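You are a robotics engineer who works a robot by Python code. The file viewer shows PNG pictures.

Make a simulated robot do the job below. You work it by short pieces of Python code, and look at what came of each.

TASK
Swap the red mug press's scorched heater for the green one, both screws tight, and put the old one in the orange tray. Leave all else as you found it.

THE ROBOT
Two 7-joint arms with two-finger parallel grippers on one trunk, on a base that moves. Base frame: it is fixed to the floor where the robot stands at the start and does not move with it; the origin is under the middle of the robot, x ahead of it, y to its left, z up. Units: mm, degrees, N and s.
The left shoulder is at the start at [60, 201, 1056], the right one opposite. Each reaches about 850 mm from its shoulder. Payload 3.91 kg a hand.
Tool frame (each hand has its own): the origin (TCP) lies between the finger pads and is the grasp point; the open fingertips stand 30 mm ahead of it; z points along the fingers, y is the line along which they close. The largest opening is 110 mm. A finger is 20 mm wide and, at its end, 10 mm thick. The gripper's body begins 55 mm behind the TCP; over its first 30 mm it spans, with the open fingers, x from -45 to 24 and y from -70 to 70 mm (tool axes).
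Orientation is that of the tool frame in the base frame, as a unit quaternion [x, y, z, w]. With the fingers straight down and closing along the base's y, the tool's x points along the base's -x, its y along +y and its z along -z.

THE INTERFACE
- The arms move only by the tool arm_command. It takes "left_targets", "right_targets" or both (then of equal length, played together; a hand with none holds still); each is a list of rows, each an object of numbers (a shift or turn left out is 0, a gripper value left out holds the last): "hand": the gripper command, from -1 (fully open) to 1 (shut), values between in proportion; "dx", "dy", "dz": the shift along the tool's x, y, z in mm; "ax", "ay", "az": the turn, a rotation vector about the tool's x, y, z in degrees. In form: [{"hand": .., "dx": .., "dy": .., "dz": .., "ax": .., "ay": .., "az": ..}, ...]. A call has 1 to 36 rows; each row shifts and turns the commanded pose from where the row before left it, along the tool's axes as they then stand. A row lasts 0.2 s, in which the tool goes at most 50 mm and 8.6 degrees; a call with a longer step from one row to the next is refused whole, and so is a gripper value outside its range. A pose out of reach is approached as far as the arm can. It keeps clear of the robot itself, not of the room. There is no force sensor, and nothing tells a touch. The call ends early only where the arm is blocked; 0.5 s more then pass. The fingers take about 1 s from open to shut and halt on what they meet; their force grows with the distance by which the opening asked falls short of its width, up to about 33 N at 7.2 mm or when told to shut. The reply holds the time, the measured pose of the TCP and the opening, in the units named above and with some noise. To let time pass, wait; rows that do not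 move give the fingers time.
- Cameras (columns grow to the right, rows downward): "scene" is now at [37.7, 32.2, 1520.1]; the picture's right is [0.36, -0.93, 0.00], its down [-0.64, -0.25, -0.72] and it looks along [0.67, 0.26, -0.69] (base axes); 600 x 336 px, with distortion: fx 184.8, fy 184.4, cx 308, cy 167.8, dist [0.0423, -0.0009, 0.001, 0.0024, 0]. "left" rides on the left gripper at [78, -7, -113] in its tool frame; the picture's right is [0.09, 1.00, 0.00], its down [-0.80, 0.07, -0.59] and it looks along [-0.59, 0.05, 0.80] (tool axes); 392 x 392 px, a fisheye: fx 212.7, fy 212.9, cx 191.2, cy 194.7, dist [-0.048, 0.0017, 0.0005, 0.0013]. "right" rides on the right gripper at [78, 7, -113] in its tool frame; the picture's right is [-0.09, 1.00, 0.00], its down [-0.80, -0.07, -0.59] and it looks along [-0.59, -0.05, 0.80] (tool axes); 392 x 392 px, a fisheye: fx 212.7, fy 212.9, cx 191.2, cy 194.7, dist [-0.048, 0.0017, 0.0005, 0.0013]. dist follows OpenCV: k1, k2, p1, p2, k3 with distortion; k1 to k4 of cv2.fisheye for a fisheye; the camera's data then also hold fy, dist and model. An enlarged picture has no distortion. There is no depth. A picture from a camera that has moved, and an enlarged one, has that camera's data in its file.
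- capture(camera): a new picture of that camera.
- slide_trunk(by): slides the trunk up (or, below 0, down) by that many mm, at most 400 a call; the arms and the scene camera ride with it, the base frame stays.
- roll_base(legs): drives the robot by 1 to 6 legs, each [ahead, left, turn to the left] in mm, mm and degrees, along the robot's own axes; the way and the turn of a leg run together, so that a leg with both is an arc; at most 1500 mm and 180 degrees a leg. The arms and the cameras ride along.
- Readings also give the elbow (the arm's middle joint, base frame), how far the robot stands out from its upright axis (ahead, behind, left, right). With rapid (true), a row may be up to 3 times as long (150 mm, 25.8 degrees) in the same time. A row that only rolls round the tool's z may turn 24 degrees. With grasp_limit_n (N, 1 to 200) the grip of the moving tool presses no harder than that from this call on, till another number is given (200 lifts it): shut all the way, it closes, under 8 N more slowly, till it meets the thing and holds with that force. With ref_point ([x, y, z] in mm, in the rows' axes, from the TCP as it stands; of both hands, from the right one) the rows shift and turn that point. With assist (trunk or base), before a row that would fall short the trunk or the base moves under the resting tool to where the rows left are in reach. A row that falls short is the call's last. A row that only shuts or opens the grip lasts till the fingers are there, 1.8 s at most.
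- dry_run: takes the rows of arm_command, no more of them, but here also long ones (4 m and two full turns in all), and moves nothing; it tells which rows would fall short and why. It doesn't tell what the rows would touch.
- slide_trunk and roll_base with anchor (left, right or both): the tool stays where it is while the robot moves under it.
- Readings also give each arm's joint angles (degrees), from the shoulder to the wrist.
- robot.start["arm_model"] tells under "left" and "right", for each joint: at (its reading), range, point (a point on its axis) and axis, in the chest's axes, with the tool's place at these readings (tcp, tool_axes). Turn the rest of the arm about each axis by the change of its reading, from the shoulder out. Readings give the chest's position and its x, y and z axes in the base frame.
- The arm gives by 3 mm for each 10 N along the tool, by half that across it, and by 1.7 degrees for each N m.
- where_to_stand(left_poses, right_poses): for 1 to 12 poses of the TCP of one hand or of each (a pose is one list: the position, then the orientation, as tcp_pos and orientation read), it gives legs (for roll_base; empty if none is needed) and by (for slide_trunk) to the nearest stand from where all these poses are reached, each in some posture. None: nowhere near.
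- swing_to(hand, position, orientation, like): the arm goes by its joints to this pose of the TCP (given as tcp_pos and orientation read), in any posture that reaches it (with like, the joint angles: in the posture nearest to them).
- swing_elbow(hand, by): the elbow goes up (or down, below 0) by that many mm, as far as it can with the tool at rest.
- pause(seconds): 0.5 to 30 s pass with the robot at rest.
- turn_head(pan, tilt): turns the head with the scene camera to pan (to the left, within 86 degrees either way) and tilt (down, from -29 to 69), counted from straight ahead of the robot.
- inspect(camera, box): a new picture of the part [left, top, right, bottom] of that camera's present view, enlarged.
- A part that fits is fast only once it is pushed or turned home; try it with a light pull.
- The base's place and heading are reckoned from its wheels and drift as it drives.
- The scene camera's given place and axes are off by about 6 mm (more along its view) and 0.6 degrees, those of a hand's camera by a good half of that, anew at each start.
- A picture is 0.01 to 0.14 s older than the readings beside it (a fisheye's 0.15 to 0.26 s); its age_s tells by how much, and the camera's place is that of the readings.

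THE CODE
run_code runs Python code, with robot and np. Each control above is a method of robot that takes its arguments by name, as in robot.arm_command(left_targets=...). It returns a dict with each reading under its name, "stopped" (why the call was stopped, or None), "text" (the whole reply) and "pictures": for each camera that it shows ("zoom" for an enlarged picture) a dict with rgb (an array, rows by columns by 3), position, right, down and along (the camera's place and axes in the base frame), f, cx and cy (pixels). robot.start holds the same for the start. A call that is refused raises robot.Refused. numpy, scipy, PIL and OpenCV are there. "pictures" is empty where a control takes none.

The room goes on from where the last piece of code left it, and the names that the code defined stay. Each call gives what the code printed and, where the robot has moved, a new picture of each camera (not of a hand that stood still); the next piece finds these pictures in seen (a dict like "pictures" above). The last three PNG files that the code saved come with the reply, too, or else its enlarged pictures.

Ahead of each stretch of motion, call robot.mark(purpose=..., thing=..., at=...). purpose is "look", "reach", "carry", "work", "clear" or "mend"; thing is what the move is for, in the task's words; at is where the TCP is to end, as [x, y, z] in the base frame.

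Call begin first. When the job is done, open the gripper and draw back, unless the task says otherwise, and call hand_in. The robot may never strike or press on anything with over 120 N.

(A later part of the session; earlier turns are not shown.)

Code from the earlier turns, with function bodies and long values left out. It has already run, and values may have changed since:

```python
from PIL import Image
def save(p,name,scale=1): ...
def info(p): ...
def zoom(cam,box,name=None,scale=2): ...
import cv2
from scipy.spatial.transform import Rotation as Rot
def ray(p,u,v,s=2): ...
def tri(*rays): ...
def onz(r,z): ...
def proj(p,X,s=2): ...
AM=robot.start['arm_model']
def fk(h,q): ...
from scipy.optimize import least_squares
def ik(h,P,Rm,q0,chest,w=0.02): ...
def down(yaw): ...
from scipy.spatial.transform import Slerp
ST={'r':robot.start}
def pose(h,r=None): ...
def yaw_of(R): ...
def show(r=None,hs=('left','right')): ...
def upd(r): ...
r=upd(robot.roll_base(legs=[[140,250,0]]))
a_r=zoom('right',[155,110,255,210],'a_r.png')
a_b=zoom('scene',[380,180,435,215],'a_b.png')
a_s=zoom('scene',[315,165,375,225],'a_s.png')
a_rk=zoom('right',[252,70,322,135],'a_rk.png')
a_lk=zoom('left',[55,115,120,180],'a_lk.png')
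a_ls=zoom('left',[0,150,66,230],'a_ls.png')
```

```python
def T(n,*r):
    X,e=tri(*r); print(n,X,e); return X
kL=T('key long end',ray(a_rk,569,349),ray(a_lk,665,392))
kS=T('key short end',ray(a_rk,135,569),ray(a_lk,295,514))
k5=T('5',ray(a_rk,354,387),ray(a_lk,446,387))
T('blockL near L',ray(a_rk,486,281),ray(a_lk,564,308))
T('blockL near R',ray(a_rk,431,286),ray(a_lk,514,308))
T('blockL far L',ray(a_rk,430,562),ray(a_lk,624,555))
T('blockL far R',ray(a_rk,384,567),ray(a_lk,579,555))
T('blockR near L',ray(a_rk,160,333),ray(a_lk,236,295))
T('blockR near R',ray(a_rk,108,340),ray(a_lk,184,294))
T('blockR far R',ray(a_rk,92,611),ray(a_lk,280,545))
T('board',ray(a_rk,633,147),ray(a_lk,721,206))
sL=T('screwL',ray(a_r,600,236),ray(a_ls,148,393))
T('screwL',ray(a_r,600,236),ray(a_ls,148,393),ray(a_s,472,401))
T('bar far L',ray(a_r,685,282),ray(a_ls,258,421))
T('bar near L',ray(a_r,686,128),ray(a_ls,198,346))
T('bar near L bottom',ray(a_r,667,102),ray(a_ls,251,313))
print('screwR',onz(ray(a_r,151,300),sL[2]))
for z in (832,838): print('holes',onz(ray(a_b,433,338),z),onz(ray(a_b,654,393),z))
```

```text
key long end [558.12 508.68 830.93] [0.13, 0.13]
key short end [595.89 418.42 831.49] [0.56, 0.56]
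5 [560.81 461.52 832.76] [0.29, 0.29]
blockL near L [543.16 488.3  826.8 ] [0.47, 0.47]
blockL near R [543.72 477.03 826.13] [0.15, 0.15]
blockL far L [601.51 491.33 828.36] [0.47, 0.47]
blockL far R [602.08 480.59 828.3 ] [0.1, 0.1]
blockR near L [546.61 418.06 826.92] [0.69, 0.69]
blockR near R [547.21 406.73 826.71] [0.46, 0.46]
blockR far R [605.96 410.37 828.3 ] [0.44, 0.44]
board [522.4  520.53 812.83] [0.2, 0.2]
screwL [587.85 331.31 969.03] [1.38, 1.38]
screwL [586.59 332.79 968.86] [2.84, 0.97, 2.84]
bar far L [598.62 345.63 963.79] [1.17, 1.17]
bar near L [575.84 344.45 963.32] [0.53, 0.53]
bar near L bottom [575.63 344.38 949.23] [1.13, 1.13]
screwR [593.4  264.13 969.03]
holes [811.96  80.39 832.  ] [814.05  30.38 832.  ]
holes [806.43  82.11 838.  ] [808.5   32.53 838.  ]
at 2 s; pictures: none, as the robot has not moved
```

```python
def hand_of(w): return float(np.clip(1-2*w/110.,-1,1))
def rv(R): return np.degrees(Rot.from_matrix(R).as_rotvec())
def Rz(a): return Rot.from_euler('z',a,degrees=True).as_matrix()
def Rx(a): return Rot.from_euler('x',a,degrees=True).as_matrix()
def Ry(a): return Rot.from_euler('y',a,degrees=True).as_matrix()
def rows_of(poses,hands=None):
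    rows=[]
    for i in range(1,len(poses)):
        p0,R0=poses[i-1];p1,R1=poses[i]
        d=R0.T@(p1-p0);a=rv(R0.T@R1)
        row=dict(dx=d[0],dy=d[1],dz=d[2],ax=a[0],ay=a[1],az=a[2])
        row={k:round(float(v),4) for k,v in row.items()}
        if hands is not None and hands[i-1] is not None: row['hand']=hands[i-1]
        rows.append(row)
    return rows
def dense(way,blend=25.):
    # way: list of (p,R). dense path with rounded corners
    P=[];Q=[]
    for (p0,R0),(p1,R1) in zip(way[:-1],way[1:]):
        a=Rot.from_matrix(R0.T@R1).as_rotvec()
        L=max(np.linalg.norm(p1-p0),np.degrees(np.linalg.norm(a))*5.5,1e-3)
        n=max(int(L),2)
        for s in np.arange(n)/n:
            P.append(p0+(p1-p0)*s);Q.append(Rot.from_matrix(R0)*Rot.from_rotvec(a*s))
    P.append(way[-1][0]);Q.append(Rot.from_matrix(way[-1][1]))
    P=np.array(P,float);q=np.array([x.as_quat() for x in Q])
    for i in range(1,len(q)):
        if q[i]@q[i-1]<0:q[i]*=-1
    if len(way)>2 and blend>0:
        N=len(P);P2=P.copy();q2=q.copy()
        for i in range(N):
            k=int(min(blend,i,N-1-i));P2[i]=P[i-k:i+k+1].mean(0);q2[i]=q[i-k:i+k+1].mean(0)
        P,q=P2,q2/np.linalg.norm(q2,axis=1)[:,None]
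    return P,Rot.from_quat(q)
def cost(P,Q,v,w):
    dp=np.linalg.norm(np.diff(P,axis=0),axis=1);da=np.degrees((Q[:-1].inv()*Q[1:]).magnitude())
    return np.r_[0,np.cumsum(np.maximum(np.maximum(dp/v,da/w),1e-9))]
def prof(n):
    w=np.ones(n)
    if n>=3: w[0]=w[-1]=0.55
    if n>=6: w[0]=0.45;w[1]=0.85;w[-1]=0.35;w[-2]=0.75
    return w
def nrows(way,v=45,w=8.2,blend=25.):
    P,Q=dense(way,blend);c=cost(P,Q,v,w)[-1];n=1
    while prof(n).sum()<c:n+=1
    return n
def sample(way,n,v=45,w=8.2,blend=25.):
    P,Q=dense(way,blend);c=cost(P,Q,v,w);s=np.r_[0,np.cumsum(prof(n))];s=s/s[-1]*c[-1]
    s=np.clip(s,0,c[-1]);sl=Slerp(c,Q)
    return [(np.array([np.interp(x,c,P[:,j]) for j in range(3)]),sl(x).as_matrix()) for x in s]
CMD={h:pose(h) for h in ('left','right')}
def plan(left=None,right=None,lw=None,rw=None,v=45,w=8.2,blend=25.,n=None):
    ways={h:[CMD[h]]+[(np.array(p,float),R) for p,R in x] for h,x in (('left',left),('right',right)) if x}
    n=n or max(nrows(x,v,w,blend) for x in ways.values())
    out={}
    for h,x in ways.items():
        g=lw if h=='left' else rw
        out[h+'_targets']=rows_of(sample(x,n,v,w,blend),None if g is None else [hand_of(g)]+[None]*(n-1))
    return out,{h:x[-1] for h,x in ways.items()}
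def go(left=None,right=None,lw=None,rw=None,v=45,w=8.2,blend=25.,n=None,quiet=False,**kw):
    out,end=plan(left,right,lw,rw,v,w,blend,n)
    N=len(next(iter(out.values())))
    for i in range(0,N,36):
        r=upd(robot.arm_command(**{k:x[i:i+36] for k,x in out.items()},**kw))
        if r['stopped']: print('STOPPED',r['stopped']); break
    for h in end:
        CMD[h]=end[h] if not r['stopped'] else pose(h)
        if not quiet:
            p,R=pose(h); print(h,'rows',N,'at',p,'err',p-end[h][0],'rot err',rv(R@end[h][1].T),'w',r[h+'_grip_width'],'q',r[h+'_joint angles'])
    return r
KY=3.3
corner=np.array([563.4,416.4,831.5])
RL_pick=down(-90+KY); pL_pick=corner+46*RL_pick[:,0]+np.array([0,0,23])
def handover(c,psi,tilt):
    RL=Rz(psi)@Rx(-tilt)@down(0)
    e_l,e_s=RL[:,0],RL[:,1]
    pL=c+46*e_l-23*RL[:,2]
    RR=np.c_[-e_l,np.cross(e_s,-e_l),e_s]
    pR=c+5*e_l-16*e_s
    return (pL,RL),(pR,RR)
ch=np.array(ST['r']['chest position'])
for psi,tilt in [(0,45),(-20,40),(-30,35),(-45,30),(-45,40)]:
    (pL,RL),(pR,RR)=handover(np.array([570,390,1030.]),psi,tilt)
    qL,eL=ik('left',pL,RL,np.array(AM['left']['at']),ch)
    q0=np.array(AM['right']['at']);q0[6]=-110
    qR,eR=ik('right',pR,RR,q0,ch)
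    print(psi,tilt,RL[:,2],RR[:,2],np.round(qL),round(eL,1),np.round(qR),round(eR,1))
```

```text
0 45 [ 0.   -0.71 -0.71] [ 0.    0.71 -0.71] [ 17.  11.   8. 111.  26.  64. -21.] 0.0 [ -22.   37.   14.   97.   22.   35. -165.] 0.0
-20 40 [-0.22 -0.6  -0.77] [ 0.26  0.72 -0.64] [ 15.  18.  11. 100.  14.  77. -27.] 0.0 [ -18.   34.   23.  109.    3.   10. -132.] 0.0
-30 35 [-0.29 -0.5  -0.82] [ 0.41  0.71 -0.57] [ 13.  20.  13.  96.   6.  81. -29.] 0.0 [ -28.   32.   13.  115.   -9.   -4. -110.] 0.0
-45 30 [-0.35 -0.35 -0.87] [ 0.61  0.61 -0.5 ] [ 10.  23.  14.  91.  -2.  86. -37.] 0.0 [ -60.   34.  -18.  120.    6.  -19. -100.] 0.0
-45 40 [-0.45 -0.45 -0.77] [ 0.54  0.54 -0.64] [ 14.  28.  15.  87.   3.  93. -39.] 0.0 [ -65.   34.  -24.  113.    8.   -1. -100.] 0.0
at 2 s; pictures: none, as the robot has not moved
```

```python
HC=np.array([570,385,1030.])
(pLh,RLh),(pRh,RRh)=handover(HC,-15,47)
pRpre=pRh-110*RRh[:,2]
Rmid=Rx(20)@down(85)
Lway=[(pL_pick+[-10,30,130],down(-70)),(pL_pick+[0,0,45],RL_pick)]
Rway=[((CMD['right'][0]+pRpre)/2,Rmid),(pRpre,RRh)]
out,end=plan(Lway,Rway,30,30)
print(len(out['left_targets']),pRpre)
d=robot.dry_run(**out); print(d['text'])
```

```text
23 [ 542.93  303.29 1122.15]
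every row is in reach
at 2 s; pictures: scene
```

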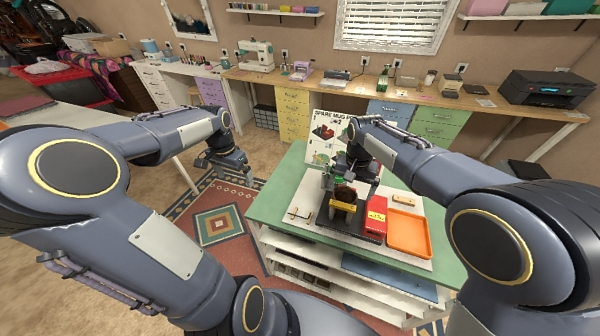

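```python
h_L0=zoom('right',[213,118,253,158]); h_R0=zoom('right',[154,124,194,164])
def ortho(p,c,half=10,res=20,ex=(0,-1,0),ey=(-1,0,0)):
    # plane picture about c; right = ex, down = ey (default: as seen from the robot)
    n=int(2*half*res);g=(np.arange(n)+0.5)/res-half
    X=np.array(c)[None,None]+g[None,:,None]*np.array(ex)+g[:,None,None]*np.array(ey)
    d=X-p['position'];zc=d@p['along']
    u=(d@p['right'])/zc*p['f']+p['cx'];v=(d@p['down'])/zc*p['f']+p['cy']
    return cv2.remap(np.asarray(p['rgb']).astype(np.uint8),u.astype(np.float32),v.astype(np.float32),cv2.INTER_CUBIC)
sL0=onz(ray(a_r,600,236),969);sR0=onz(ray(a_r,151,300),969)
print(sL0,sR0,h_L0['f'])
Image.fromarray(np.hstack([ortho(h_L0,sL0,8,35),ortho(h_R0,sR0,8,35)])).save('hex0.png')
robot.mark(purpose='reach',thing='hex key',at=pL_pick.tolist())
r=go(Lway,Rway,30,30)
b_l=zoom('left',[140,110,250,220],'b_l.png')
```

```text
[589.31 331.73 969.  ] [593.41 264.13 969.  ] 1462.4
left rows 23 at [562.4 460.8 898.8] err [ 1.65 -1.52 -0.7 ] rot err [-0.16 -0.17 -0.14] w 29.9 q [7.8, 31.6, 9.9, 109.9, -36.3, 45.7, -58.6]
right rows 23 at [ 544.1  303.5 1121. ] err [ 1.17  0.21 -1.15] rot err [ 0.01 -0.23  0.22] w 29.8 q [-10.6, 19.8, 24.8, 103.9, 7.2, 37.6, -139.2]
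at 8 s; pictures: scene, right, left, hex0.png, b_l.png
```

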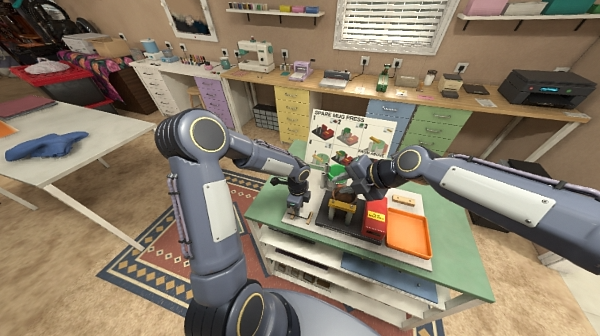

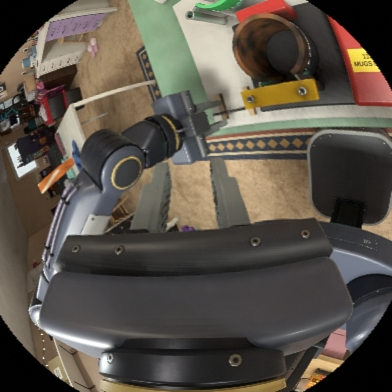

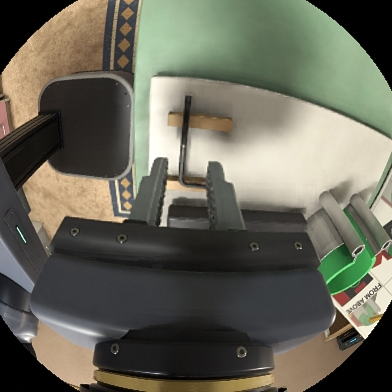

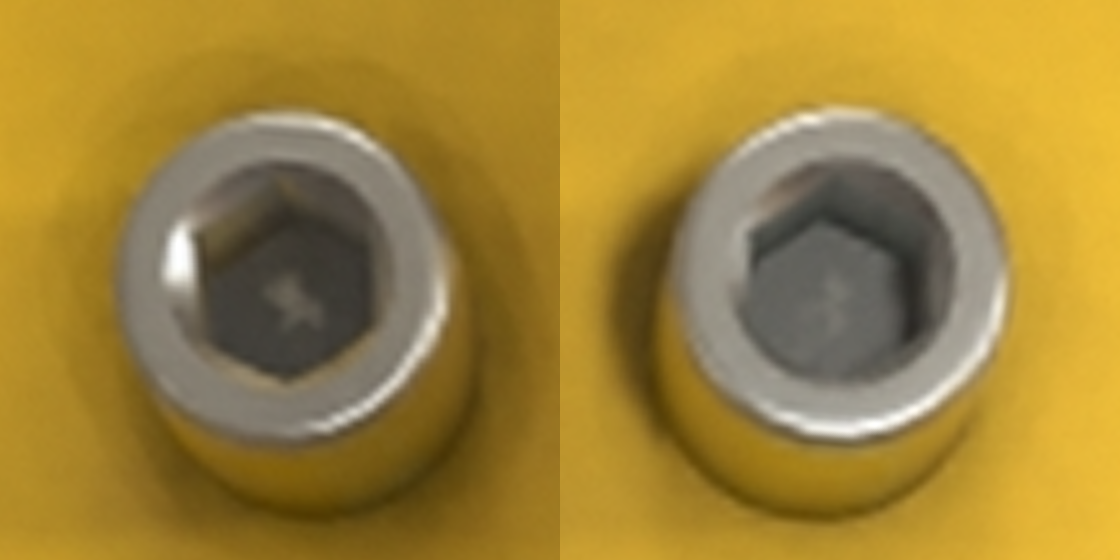

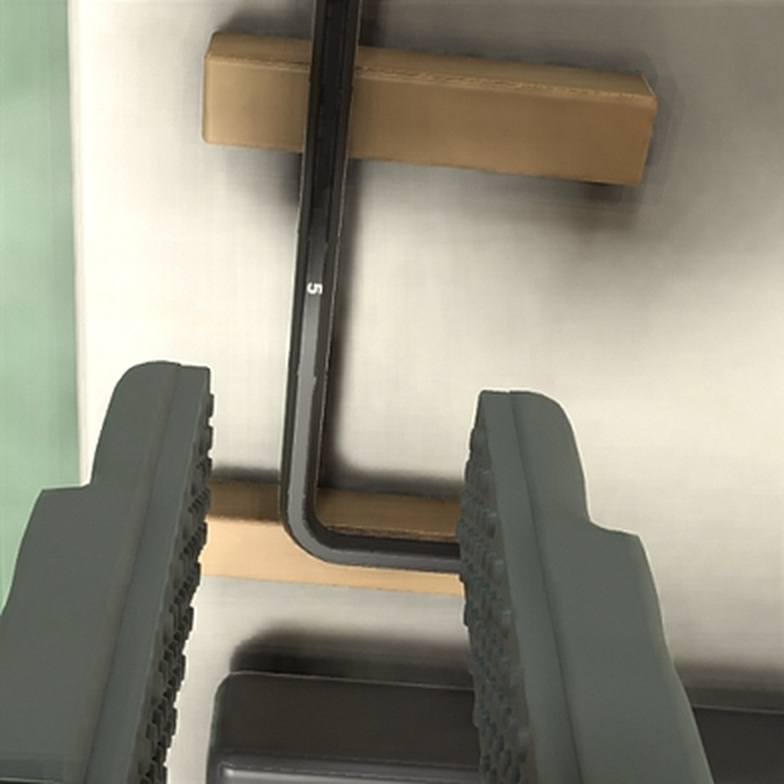

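```python
pL,RL=pose('left')
for y in (-15,15): print(proj(b_l,pL+RL@[10,y,30]))
for u,v in [(209,368),(481,391)]:
    o,d=ray(b_l,u,v);o=RL.T@(o-pL);d=RL.T@d;print('tip in tool',o+d*(30-o[2])/d[2])
T('5',ray(a_rk,354,387),ray(a_lk,446,387),ray(b_l,314,289))
T('5 (left only)',ray(a_lk,446,387),ray(b_l,314,289))
T('blockL far R',ray(a_lk,579,555),ray(b_l,641,184))
T('blockL near R',ray(a_lk,514,308),ray(b_l,203,142))
for u,v in [(314,289),(336,20),(300,490),(440,555)]: print(onz(ray(b_l,u,v),833.5))
print(onz(ray(b_l,325,153),828))
```

```text
[246.03 324.47]
[511.11 346.57]
tip in tool [  4.23 -19.01  30.  ]
tip in tool [ 4.13 12.39 30.  ]
5 [558.38 461.23 835.11] [2.44, 1.88, 3.61]
5 (left only) [554.92 466.65 845.48] [1.56, 1.56]
blockL far R [594.65 484.47 840.35] [2.01, 2.01]
blockL near R [539.14 480.88 837.81] [1.76, 1.76]
[554.89 459.76 833.5 ]
[553.26 494.85 833.5 ]
[556.76 427.37 833.5 ]
[579.83 418.68 833.5 ]
[554.11 476.69 828.  ]
at 8 s; pictures: none, as the robot has not moved
```

```python
B1=seen
b_s=zoom('scene',[280,190,322,230],'b_s.png')
b_r=zoom('right',[185,85,255,145],'b_r.png')
b_rf=zoom('right',[145,140,245,240],'b_rf.png')
pR,RR=pose('right')
for y in (-15,15): print(proj(b_rf,pR+RR@[10,y,30]))
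for y in (-15,15):
    for x in (-10,10): print(x,y,proj(b_s,pL+RL@[x,y,30]),proj(b_r,pL+RL@[x,y,30]))
```

```text
[196.26 160.35]
[498.73 136.06]
-10 -15 [589.89 401.4 ] [448.24 466.43]
10 -15 [512.46 379.17] [365.4  486.54]
-10 15 [630.67 301.01] [408.77 297.1 ]
10 15 [555.06 279.95] [325.   324.35]
at 8 s; pictures: b_s.png, b_r.png, b_rf.png
```

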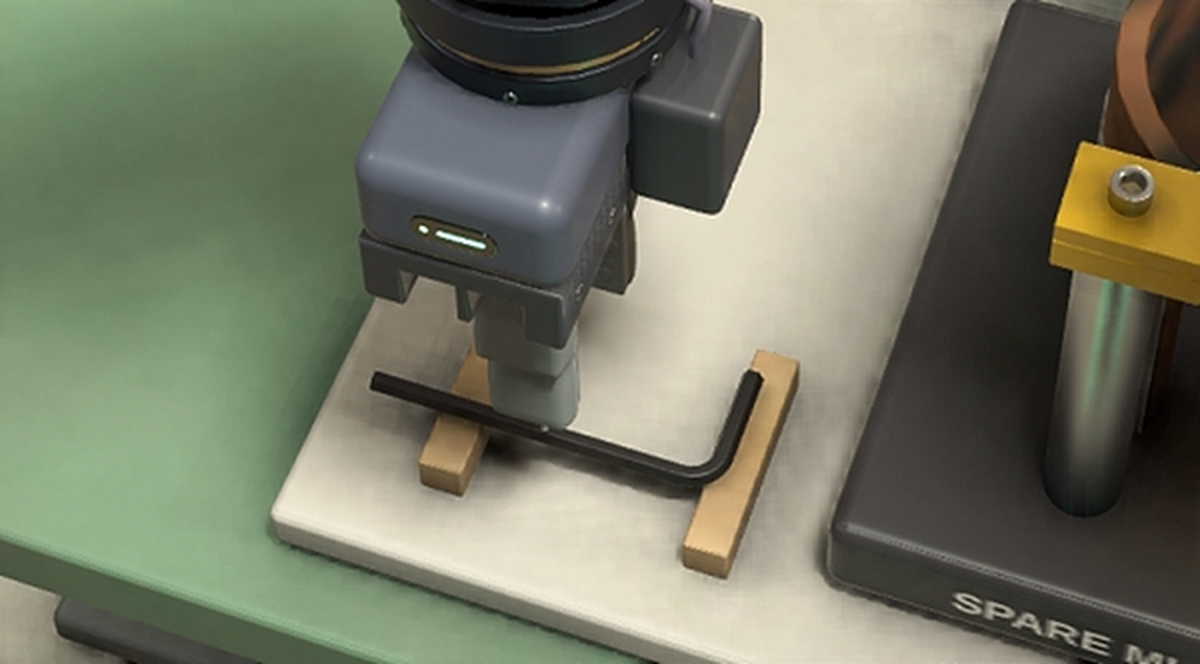

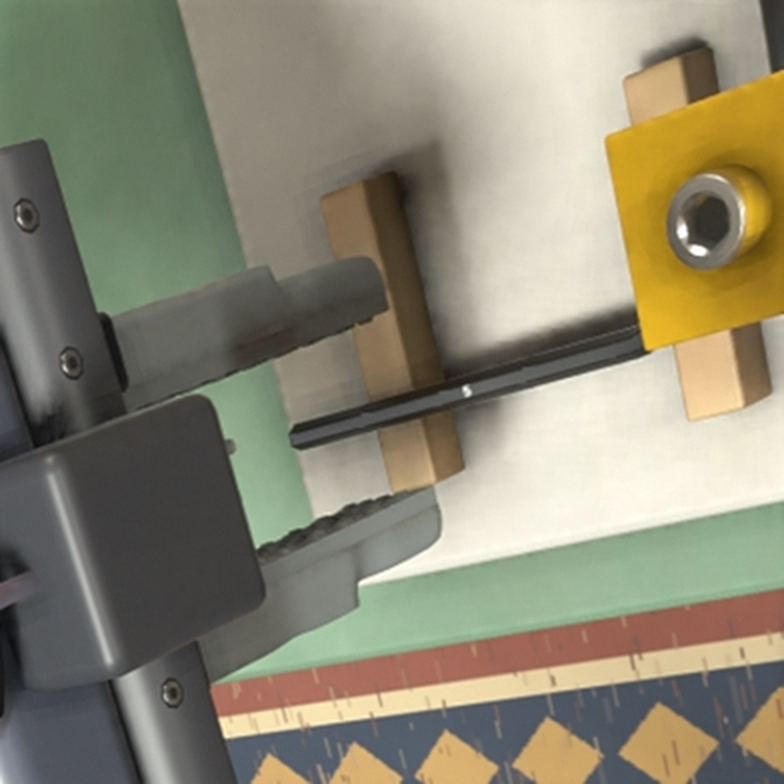

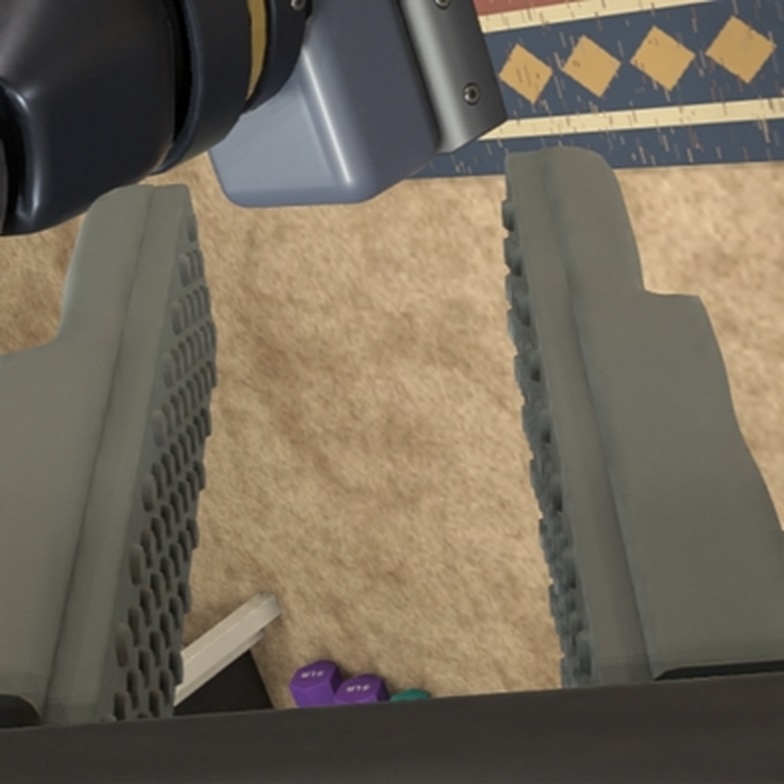

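```python
def sync(h): CMD[h]=pose(h)
def grip(h,w,extra=0,**kw):
    r=upd(robot.arm_command(**{h+'_targets':[{'hand':hand_of(w)}]+[{}]*extra},**kw))
    print(h,'grip ->',r[h+'_grip_width'],r['stopped']); return r
sync('left')
pL_pick=np.array([560.0,462.0,855.0])
robot.mark(purpose='reach',thing='hex key',at=pL_pick.tolist())
go([(pL_pick,RL_pick)],lw=20,v=25)
grip('left',0)
show(hs=['left'])
PICK=pose('left')
c_l=zoom('left',[140,110,250,220],'c_l.png')
c_r=zoom('right',[185,85,255,145],'c_r.png')
```

```text
left rows 2 at [560.9 461.3 855.8] err [ 0.9 -0.7  0.8] rot err [ 0.32  0.01 -0.06] w 19.9 q [7.4, 37.2, 6.6, 111.2, -40.9, 38.9, -55.0]
left grip -> 4.6 None
t 9.8 stopped None chest [132.0, 244.7, 1056.4]
left [558.5 462.9 856.5] z [0.0027, 0.0029, -1.0] yaw -86.76 w 4.6 q [7.5, 37.0, 6.6, 111.3, -40.9, 38.9, -55.1]
at 10 s; pictures: scene, left, c_l.png, c_r.png
```

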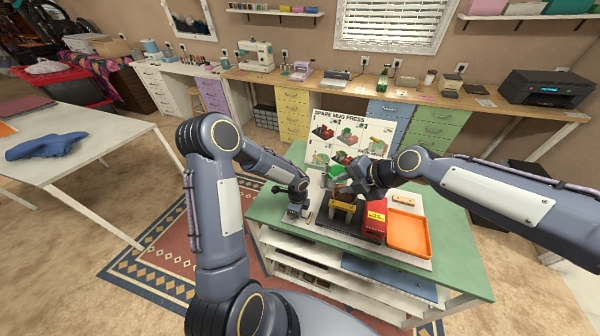

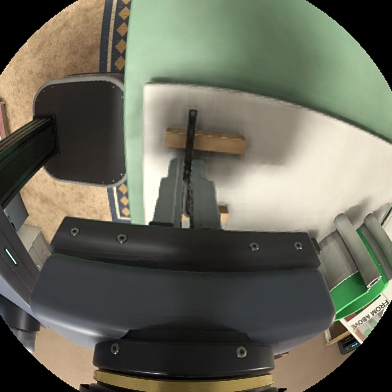

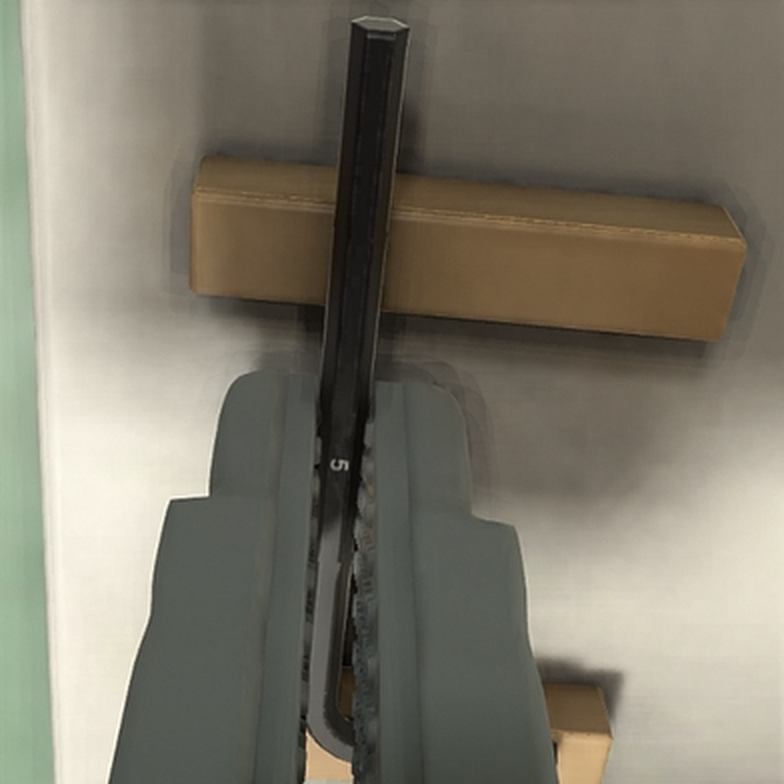

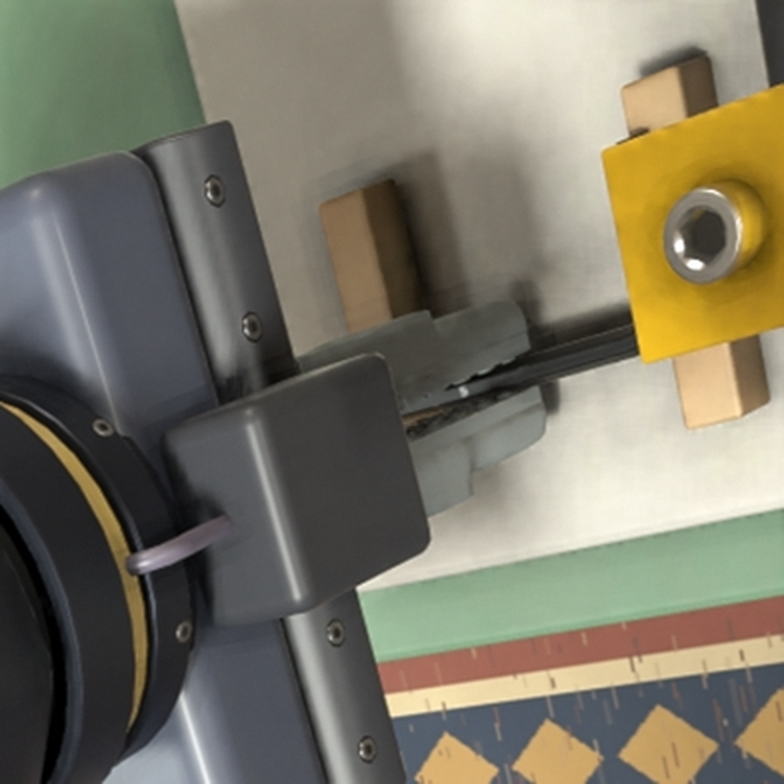

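```python
sync('left')
robot.mark(purpose='carry',thing='hex key',at=pLh.tolist())
Lway=[(CMD['left'][0]+[0,0,60],RL_pick),(np.array([545,455,1000.]),Rz(-15)@Rx(-25)@down(-30)),(pLh,RLh)]
go(Lway)
upd(robot.pause(seconds=0.5)); show()
d_r=zoom('right',[140,110,250,220],'d_r.png')
d_l=zoom('left',[130,100,270,240],'d_l.png')
```

```text
left rows 14 at [ 532.3  413.1 1044.8] err [ 2.38 -0.05 -0.89] rot err [0.29 0.04 0.18] w 4.6 q [18.9, 21.0, 12.1, 100.6, 20.1, 74.9, -27.4]
t 13.6 stopped None chest [131.8, 244.9, 1056.4]
left [ 532.2  412.8 1045.1] z [-0.1883, -0.7033, -0.6855] yaw -14.93 w 4.6 q [18.9, 20.9, 12.2, 100.6, 20.0, 74.9, -27.4]
right [ 543.9  303.8 1121.1] z [0.1797, 0.6596, -0.7299] yaw 165.06 w 29.8 q [-10.7, 19.8, 24.8, 103.9, 7.2, 37.6, -139.2]
at 14 s; pictures: scene, left, d_r.png, d_l.png
```

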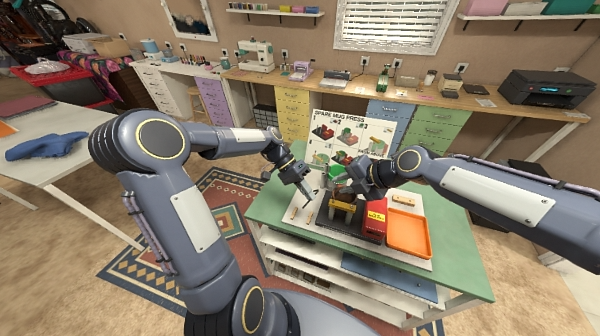

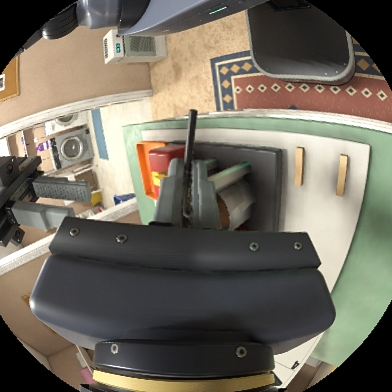

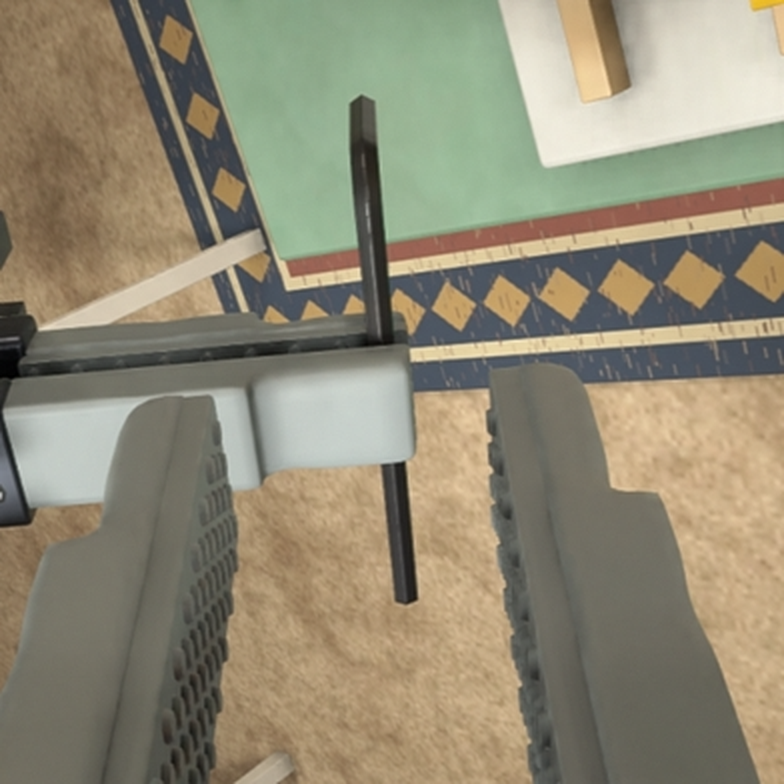

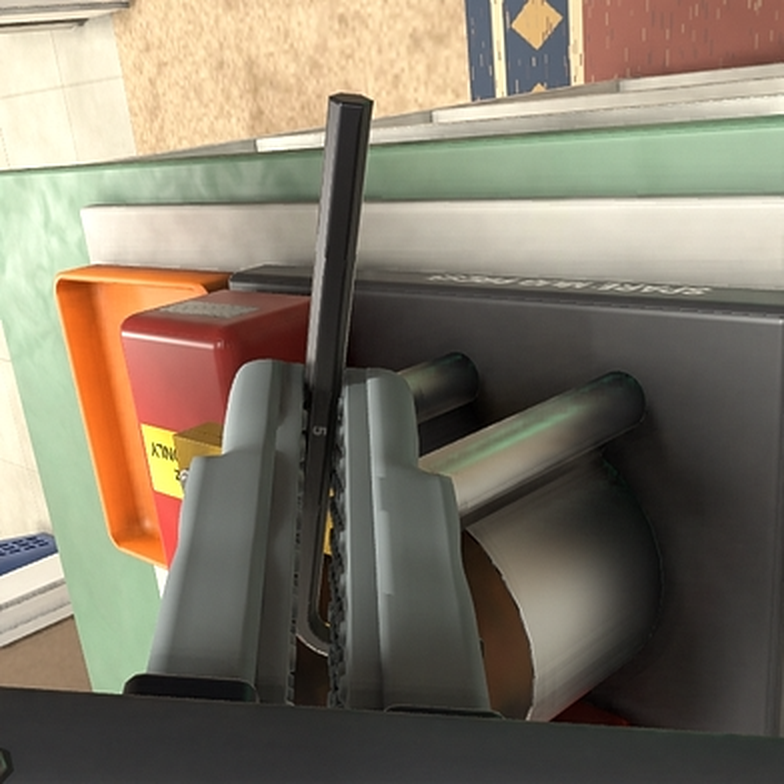

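```python
OBS=[]  # (cam, pic, u, v, id, sigma px (scaled picture), scale)
def ob(cam,p,sig=2.0,s=2,**pts):
    for k,(u,v) in pts.items(): OBS.append((cam,p,u,v,k,sig,s))
ob('right',a_rk,LnL=(486,281),LnR=(431,286),LfL=(430,562),LfR=(384,567),RnL=(160,333),RnR=(108,340),RfR=(92,611),bL=(633,147),k5=(354,387),kL=(569,349),kS=(135,569))
ob('left',a_lk,LnL=(564,308),LnR=(514,308),LfL=(624,555),LfR=(579,555),RnL=(236,295),RnR=(184,294),RfR=(280,545),RfL=(326,545),bL=(721,206),k5=(446,387),kL=(665,392),kS=(295,514))
ob('right',a_r,sL=(600,236),sR=(151,300),BfL=(685,282),BnL=(686,128),BnLb=(667,102),BfR=(82,367),BnR=(50,225),BnRb=(59,193))
ob('left',a_ls,sL=(148,393),BfL=(258,421),BnL=(198,346),BnLb=(251,313),BfLb=(309,388))
ob('left',b_l,4,LnL=(204,55),LnR=(203,142),LfL=(657,97),LfR=(641,184),k5=(314,289))
ob('left',c_l,4,LnL=(193,187),LnR=(191,293),LfL=(746,244),LfR=(726,340))
ob('right',b_r,3,LfL=(321,199),LfR=(364,184),LnL=(391,491),LnR=(434,481),RfL=(624,80),RfR=(683,56),RnL=(688,421),RnR=(747,406),BfL=(605,136),BnL=(644,351),sL=(704,221),k5=(467,390),kL=(295,436))
ob('right',d_r,3,LnL=(582,102),LnR=(612,96),bL=(542,166))
ob('scene',a_s,sL=(472,401),sR=(680,458),BfL=(440,375),BnL=(419,429),BfR=(726,450),BnR=(715,508),RfL=(222,512),RfR=(250,516),RnL=(174,641),RnR=(202,647),LfL=(55,462),LfR=(81,467),kS=(220,528))
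ob('scene',b_s,3,sL=(1131,183),BfL=(1080,142),BnL=(1051,222),RfL=(757,349),RfR=(798,358),RnL=(682,545),RnR=(725,555),LnL=(419,462),LnR=(459,472),kL=(373,381),kS=(755,375))
# fingertip corners: (cam, pic, u, v, side, opening)
NOM={'left':np.array([78,-7,-113.]),'right':np.array([78,7,-113.])}
TIPS=[]
def tipob(cam,p,TP,w,a,b):
    TIPS.append((cam,p,TP,a,-1,w));TIPS.append((cam,p,TP,b,1,w))
def toolpose_of(cam,p):
    # tool pose that goes with a hand picture
    return np.array(p['position'])-(np.c_[p['right'],p['down'],p['along']]@CAMR[cam].T)@NOM[cam],np.c_[p['right'],p['down'],p['along']]@CAMR[cam].T
CAMR={}
for h in ('left','right'):
    p=robot.start['pictures'][h];P_,R_=pose(h,robot.start)
    CAMR[h]=R_.T@np.c_[p['right'],p['down'],p['along']]
    print(h,R_.T@(p['position']-P_),np.round(CAMR[h],4))
fz_l=zoom('left',[160,140,220,200],'fz_l.png')
print(info(b_r),info(c_r),info(d_r))
```

```text
left [  78.1   -6.3 -111.8] [[ 0.09 -0.8  -0.59]
 [ 1.    0.07  0.05]
 [ 0.   -0.59  0.8 ]]
right [  78.1    7.2 -113.1] [[-0.09 -0.8  -0.59]
 [ 1.   -0.07 -0.05]
 [-0.   -0.59  0.8 ]]
{'position': array([ 600.3,  202.9, 1198.2]), 'right': array([-0.27, -0.68, -0.68]), 'down': array([-0.87, -0.14,  0.48]), 'along': array([-0.42,  0.72, -0.55]), 'f': 1027.1, 'cx': 33.2, 'cy': 626.5, 'age_s': 0.195, 'rgb': (392, 392, 3)} {'position': array([ 600.1,  203. , 1198.3]), 'right': array([-0.27, -0.68, -0.68]), 'down': array([-0.87, -0.14,  0.48]), 'along': array([-0.42,  0.72, -0.55]), 'f': 1027.1, 'cx': 33.2, 'cy': 626.5, 'age_s': 0.183, 'rgb': (392, 392, 3)} {'position': array([ 600.1,  203.1, 1198.3]), 'right': array([-0.27, -0.68, -0.68]), 'down': array([-0.87, -0.14,  0.48]), 'along': array([-0.42,  0.72, -0.55]), 'f': 690.8, 'cx': 181.4, 'cy': 304.5, 'age_s': 0.185, 'rgb': (392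, 392, 3)}
at 14 s; pictures: fz_l.png
```

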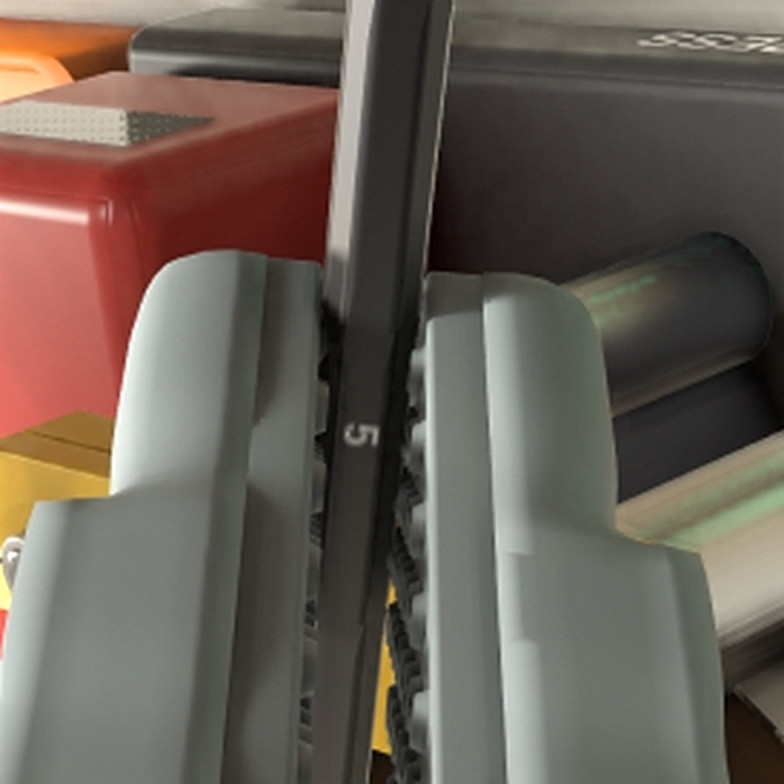

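```python
import time
P=[];ims=[]
for i in range(12):
    r=robot.inspect(camera='right',box=[230,70,290,130]);p=r['pictures']['zoom']
    ims.append(cv2.cvtColor(np.asarray(p['rgb']).astype(np.uint8),cv2.COLOR_RGB2GRAY).astype(np.float32))
    sh=cv2.phaseCorrelate(ims[0],ims[-1])[0]
    print(r.get('time'),r.get('left_tcp_pos'),r.get('right_tcp_pos'),r.get('right_orientation'),p['position'],np.round(p['along'],4).tolist(),np.round(sh,2),r.get('left_grip_width'))
print(r['text'])
save(p,'t.png',2)
```

```text
None None None None [ 600.1  203.1 1198.3] [-0.4188, 0.7205, -0.5528] [0. 0.] None
None None None None [ 600.1  203.1 1198.3] [-0.4188, 0.7205, -0.5528] [0.01 0.  ] None
None None None None [ 600.1  203.1 1198.3] [-0.4188, 0.7205, -0.5528] [ 0.01 -0.  ] None
None None None None [ 600.1  203.1 1198.3] [-0.4188, 0.7205, -0.5528] [-0.    0.01] None
None None None None [ 600.1  203.1 1198.3] [-0.4188, 0.7205, -0.5528] [0.01 0.01] None
None None None None [ 600.1  203.1 1198.3] [-0.4188, 0.7205, -0.5528] [ 0.01 -0.01] None
None None None None [ 600.1  203.1 1198.3] [-0.4188, 0.7205, -0.5528] [0.01 0.01] None
None None None None [ 600.1  203.1 1198.3] [-0.4188, 0.7205, -0.5528] [-0. -0.] None
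None None None None [ 600.1  203.1 1198.3] [-0.4188, 0.7205, -0.5528] [0.   0.02] None
None None None None [ 600.1  203.1 1198.3] [-0.4188, 0.7205, -0.5528] [0.   0.02] None
None None None None [ 600.1  203.1 1198.3] [-0.4188, 0.7205, -0.5528] [-0.    0.02] None
None None None None [ 600.1  203.1 1198.3] [-0.4188, 0.7205, -0.5528] [0.   0.01] None
4.21 times; it has an f, cx and cy of its own
at 14 s; pictures: t.png
```

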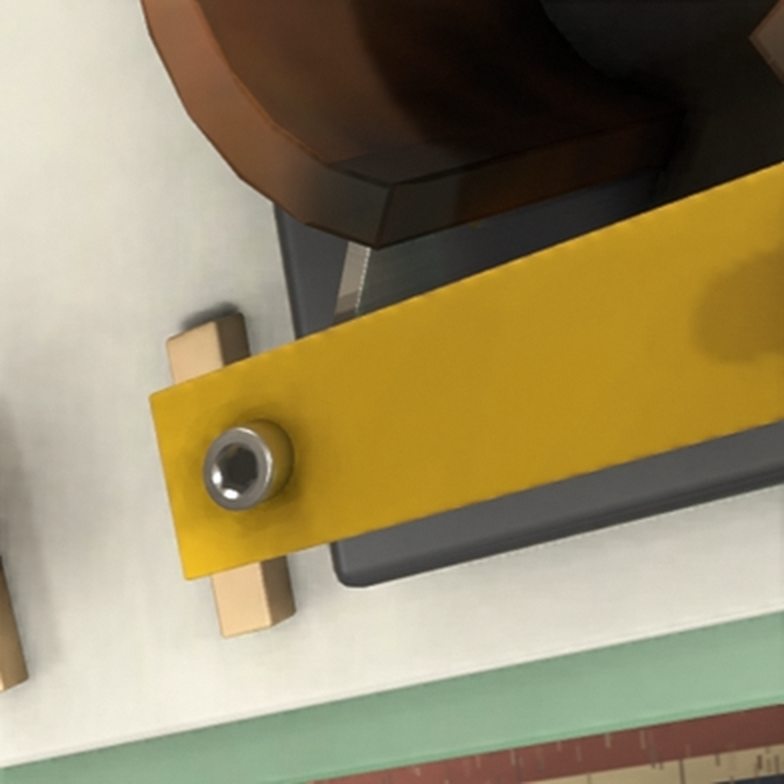

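```python
e_r=zoom('right',[185,85,255,145])
def g(p): return cv2.cvtColor(np.asarray(p['rgb']).astype(np.uint8),cv2.COLOR_RGB2GRAY).astype(np.float32)
def match(p,q,u,v,h=18):
    a=g(p)[v-h:v+h,u-h:u+h];m=cv2.matchTemplate(g(q),a,cv2.TM_CCOEFF_NORMED);y,x=np.unravel_index(m.argmax(),m.shape);return x+h-u,y+h-v,m.max()
for q in (c_r,e_r):
    print(match(b_r,q,352,110),match(b_r,q,350,205),match(b_r,q,340,35))
for q in (b_r,c_r,e_r): print(q['position'],np.round(q['along'],4).tolist(),np.round(q['right'],4).tolist(),proj(q,sL0,1))
print(proj(B1['right'],sL0,1))
```

```text
(np.int64(-2), np.int64(7), np.float32(0.9837926)) (np.int64(-1), np.int64(4), np.float32(0.87871546)) (np.int64(-1), np.int64(5), np.float32(0.96644336))
(np.int64(-1), np.int64(7), np.float32(0.99132633)) (np.int64(-1), np.int64(4), np.float32(0.94897497)) (np.int64(-1), np.int64(5), np.float32(0.95893127))
[ 600.3  202.9 1198.2] [-0.4191, 0.7204, -0.5526] [-0.2689, -0.6798, -0.6823] [362.12  86.19]
[ 600.1  203.  1198.3] [-0.4188, 0.7205, -0.5527] [-0.2688, -0.6797, -0.6825] [362.86  85.41]
[ 600.1  203.1 1198.3] [-0.4188, 0.7205, -0.5528] [-0.2688, -0.6798, -0.6824] [363.08  85.36]
[251.37  95.77]
at 14 s; pictures: 055_zoom.png
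```

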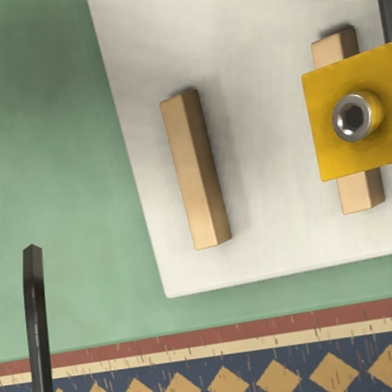

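```python
OBS=[o for o in OBS if o[1] is not b_r]
ob('right',e_r,1.5,1,LfL=(160,103),LfR=(182,95),LnL=(195,249),LnR=(217,244),RfL=(311,44),RfR=(340,33),RnL=(343,214),RnR=(372,207),BfL=(301,75),BnL=(321,182),sL=(350.5,117),bL=(169,297))
STALE=[a_rk,a_lk,a_r,a_ls,a_s,b_l,b_s]
TIPS=[('left',b_l,(209,368),-1,30),('left',b_l,(481,391),1,30),('right',b_rf,(188,184),-1,30),('right',b_rf,(506,153),1,30),('left',fz_l,(321,263),-1,4.6),('left',fz_l,(426,272),1,4.6)]
TIPS+=[('left',a_lk,(757,525),-1,110)]
def camM(p): return np.c_[p['right'],p['down'],p['along']]
def corr(p,c):
    q=dict(p);M=camM(p);q['position']=np.array(p['position'])+M@c[:3];M=M@Rot.from_rotvec(np.radians(c[3:6])).as_matrix()
    q['right'],q['down'],q['along']=M.T;return q
CAL={k:np.zeros(6) for k in ('left','right','scene')};PTS={}
def BA(verbose=True):
    ids=sorted({o[4] for o in OBS if sum(x[4]==o[4] for x in OBS)>1})
    obs=[o for o in OBS if o[4] in ids]
    vk=sorted({(o[0],)+tuple(np.round(o[1]['position'],1)) for o in obs})
    vi=[vk.index((o[0],)+tuple(np.round(o[1]['position'],1))) for o in obs]
    vs=np.zeros(len(vk))
    for o,i in zip(obs,vi): vs[i]=1.0 if any(o[1] is s for s in STALE) else 0.3
    X0=np.array([tri(*[ray(o[1],o[2],o[3],o[6]) for o in obs if o[4]==k])[0] for k in ids])
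    cams=['left','right','scene'];n0=20;n1=n0+3*len(vk)
    def f(x,ret=False):
        C={k:x[6*i:6*i+6] for i,k in enumerate(cams)};V=x[n0:n1].reshape(-1,3);X=x[n1:].reshape(-1,3);res=[]
        for o,i in zip(obs,vi):
            res.append((proj(corr(o[1],C[o[0]]),X[ids.index(o[4])]+V[i],o[6])-[o[2],o[3]])/o[5])
        for cam,p,uv,sd,w in TIPS:
            P_,R_=toolpose_of(cam,p)
            res.append((proj(corr(p,C[cam]),P_+R_@[x[18],sd*(w/2+x[19]),30])-uv)/3)
        if ret: return res
        pr=[C['left']/([2.2]*3+[.3]*3),C['right']/([2.2]*3+[.3]*3),C['scene']/([4,4,7]+[.5]*3),[(x[18]-9)/1,(x[19]-.7)/.5],(V/vs[:,None]).ravel()]
        return np.concatenate(res+pr)
    x0=np.r_[np.concatenate([CAL[k] for k in cams]),9,.7,np.zeros(3*len(vk)),X0.ravel()]
    s=least_squares(f,x0,loss='soft_l1',f_scale=2.)
    x=s.x;cov=np.linalg.inv(s.jac.T@s.jac);sd=np.sqrt(np.diag(cov))
    for i,k in enumerate(cams): CAL[k]=x[6*i:6*i+6].copy(); print(k,CAL[k],'sd',sd[6*i:6*i+6])
    print('tip',x[18:20],'cost',s.cost,len(s.fun))
    for k,X,e in zip(ids,x[n1:].reshape(-1,3),sd[n1:].reshape(-1,3)):
        PTS[k]=X
        if verbose: print(k,X,e)
    if verbose:
        for k,v in zip(vk,x[n0:n1].reshape(-1,3)): print(k[0],np.array(k[1:]),v)
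    for o,r_ in zip(obs+[('tip',0,0,0,t[0]) for t in TIPS],f(x,True)):
        if np.abs(r_).max()>2.5: print('big',o[0],o[2:5],r_)
BA()
def C(cam,p): return corr(p,CAL[cam])
```

```text
left [ 2.75 -1.53 -2.98  0.15  0.13 -0.25] sd [0.53 0.65 0.78 0.14 0.19 0.13]
right [-0.46 -1.84 -1.04  0.21  0.31  0.4 ] sd [0.36 0.63 1.16 0.1  0.13 0.16]
scene [ 1.73 -1.31  0.5  -0.09 -0.03 -0.47] sd [2.74 2.52 3.11 0.19 0.21 0.22]
tip [8.04 0.82] cost 23.88287482404155 219
BfL [596.69 346.86 963.51] [0.46 0.57 0.8 ]
BfR [602.42 251.67 962.97] [1.72 0.93 3.15]
BnL [573.27 345.99 963.33] [0.42 0.55 0.8 ]
BnLb [573.33 345.88 949.52] [0.47 0.59 0.88]
BnR [578.72 250.85 963.64] [1.24 0.88 2.61]
LfL [598.32 493.92 829.09] [0.44 0.52 0.87]
LfR [599.12 483.01 829.2 ] [0.43 0.52 0.85]
LnL [539.88 490.88 828.56] [0.35 0.48 0.84]
LnR [540.48 479.63 828.37] [0.34 0.48 0.83]
RfL [602.28 423.53 828.72] [0.5  0.58 0.98]
RfR [603.18 412.59 828.86] [0.47 0.56 0.98]
RnL [543.43 420.49 828.37] [0.39 0.52 0.92]
RnR [544.18 409.23 828.29] [0.4  0.53 0.93]
bL [518.93 522.99 814.98] [0.43 0.57 0.95]
k5 [557.61 463.92 834.19] [0.4  0.53 0.92]
kL [554.82 511.2  832.35] [0.46 0.56 0.94]
kS [592.84 420.77 832.21] [0.5  0.56 1.01]
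sL [585.84 332.69 969.21] [0.45 0.57 0.82]
sR [590.16 264.91 967.96] [1.48 0.81 2.94]
left [ 408.   652.  1185.6] [-0.43  0.47  0.17]
left [547.3 538.4 967.5] [-0.11 -0.08 -0.03]
left [ 550.3  537.8 1012.1] [-0.17 -0.11  0.5 ]
right [ 502.9  292.2 1187.8] [ 0.76  0.54 -0.58]
right [ 600.1  203.1 1198.3] [ 0.11 -0.    0.03]
scene [ 177.4  277.2 1520.1] [-0.1  -0.19 -0.03]
scene [ 177.7  275.6 1520. ] [ 0.    0.27 -0.02]
at 14 s; pictures: none, as the robot has not moved
```

```python
from PIL import ImageDraw
def overlay(p,lines,name,s=2,pts=()):
    im=Image.fromarray(np.asarray(p['rgb']).astype(np.uint8));im=im.resize((im.width*s,im.height*s),Image.LANCZOS);D=ImageDraw.Draw(im)
    for L in lines:
        D.line([tuple(proj(p,X,s)) for X in L],fill=(255,0,255),width=1)
    for X in pts:
        u,v=proj(p,X,s);D.line([(u-5,v),(u+5,v)],fill=(0,255,255));D.line([(u,v-5),(u,v+5)],fill=(0,255,255))
    if name: im.save(name)
    return im
pL,RL=pose('left')
kc=np.array([-44,0,25.])
K=[pL+RL@(kc+[92.4,0,0]),pL+RL@kc,pL+RL@(kc+[0,32.6,0])]
overlay(C('right',d_r),[K],'o1.png');overlay(C('left',d_l),[K],'o2.png')
d_s=zoom('scene',[285,170,335,215]);overlay(C('scene',d_s),[K],'o3.png')
```

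```text
at 14 s; pictures: o1.png, o2.png, o3.png
```

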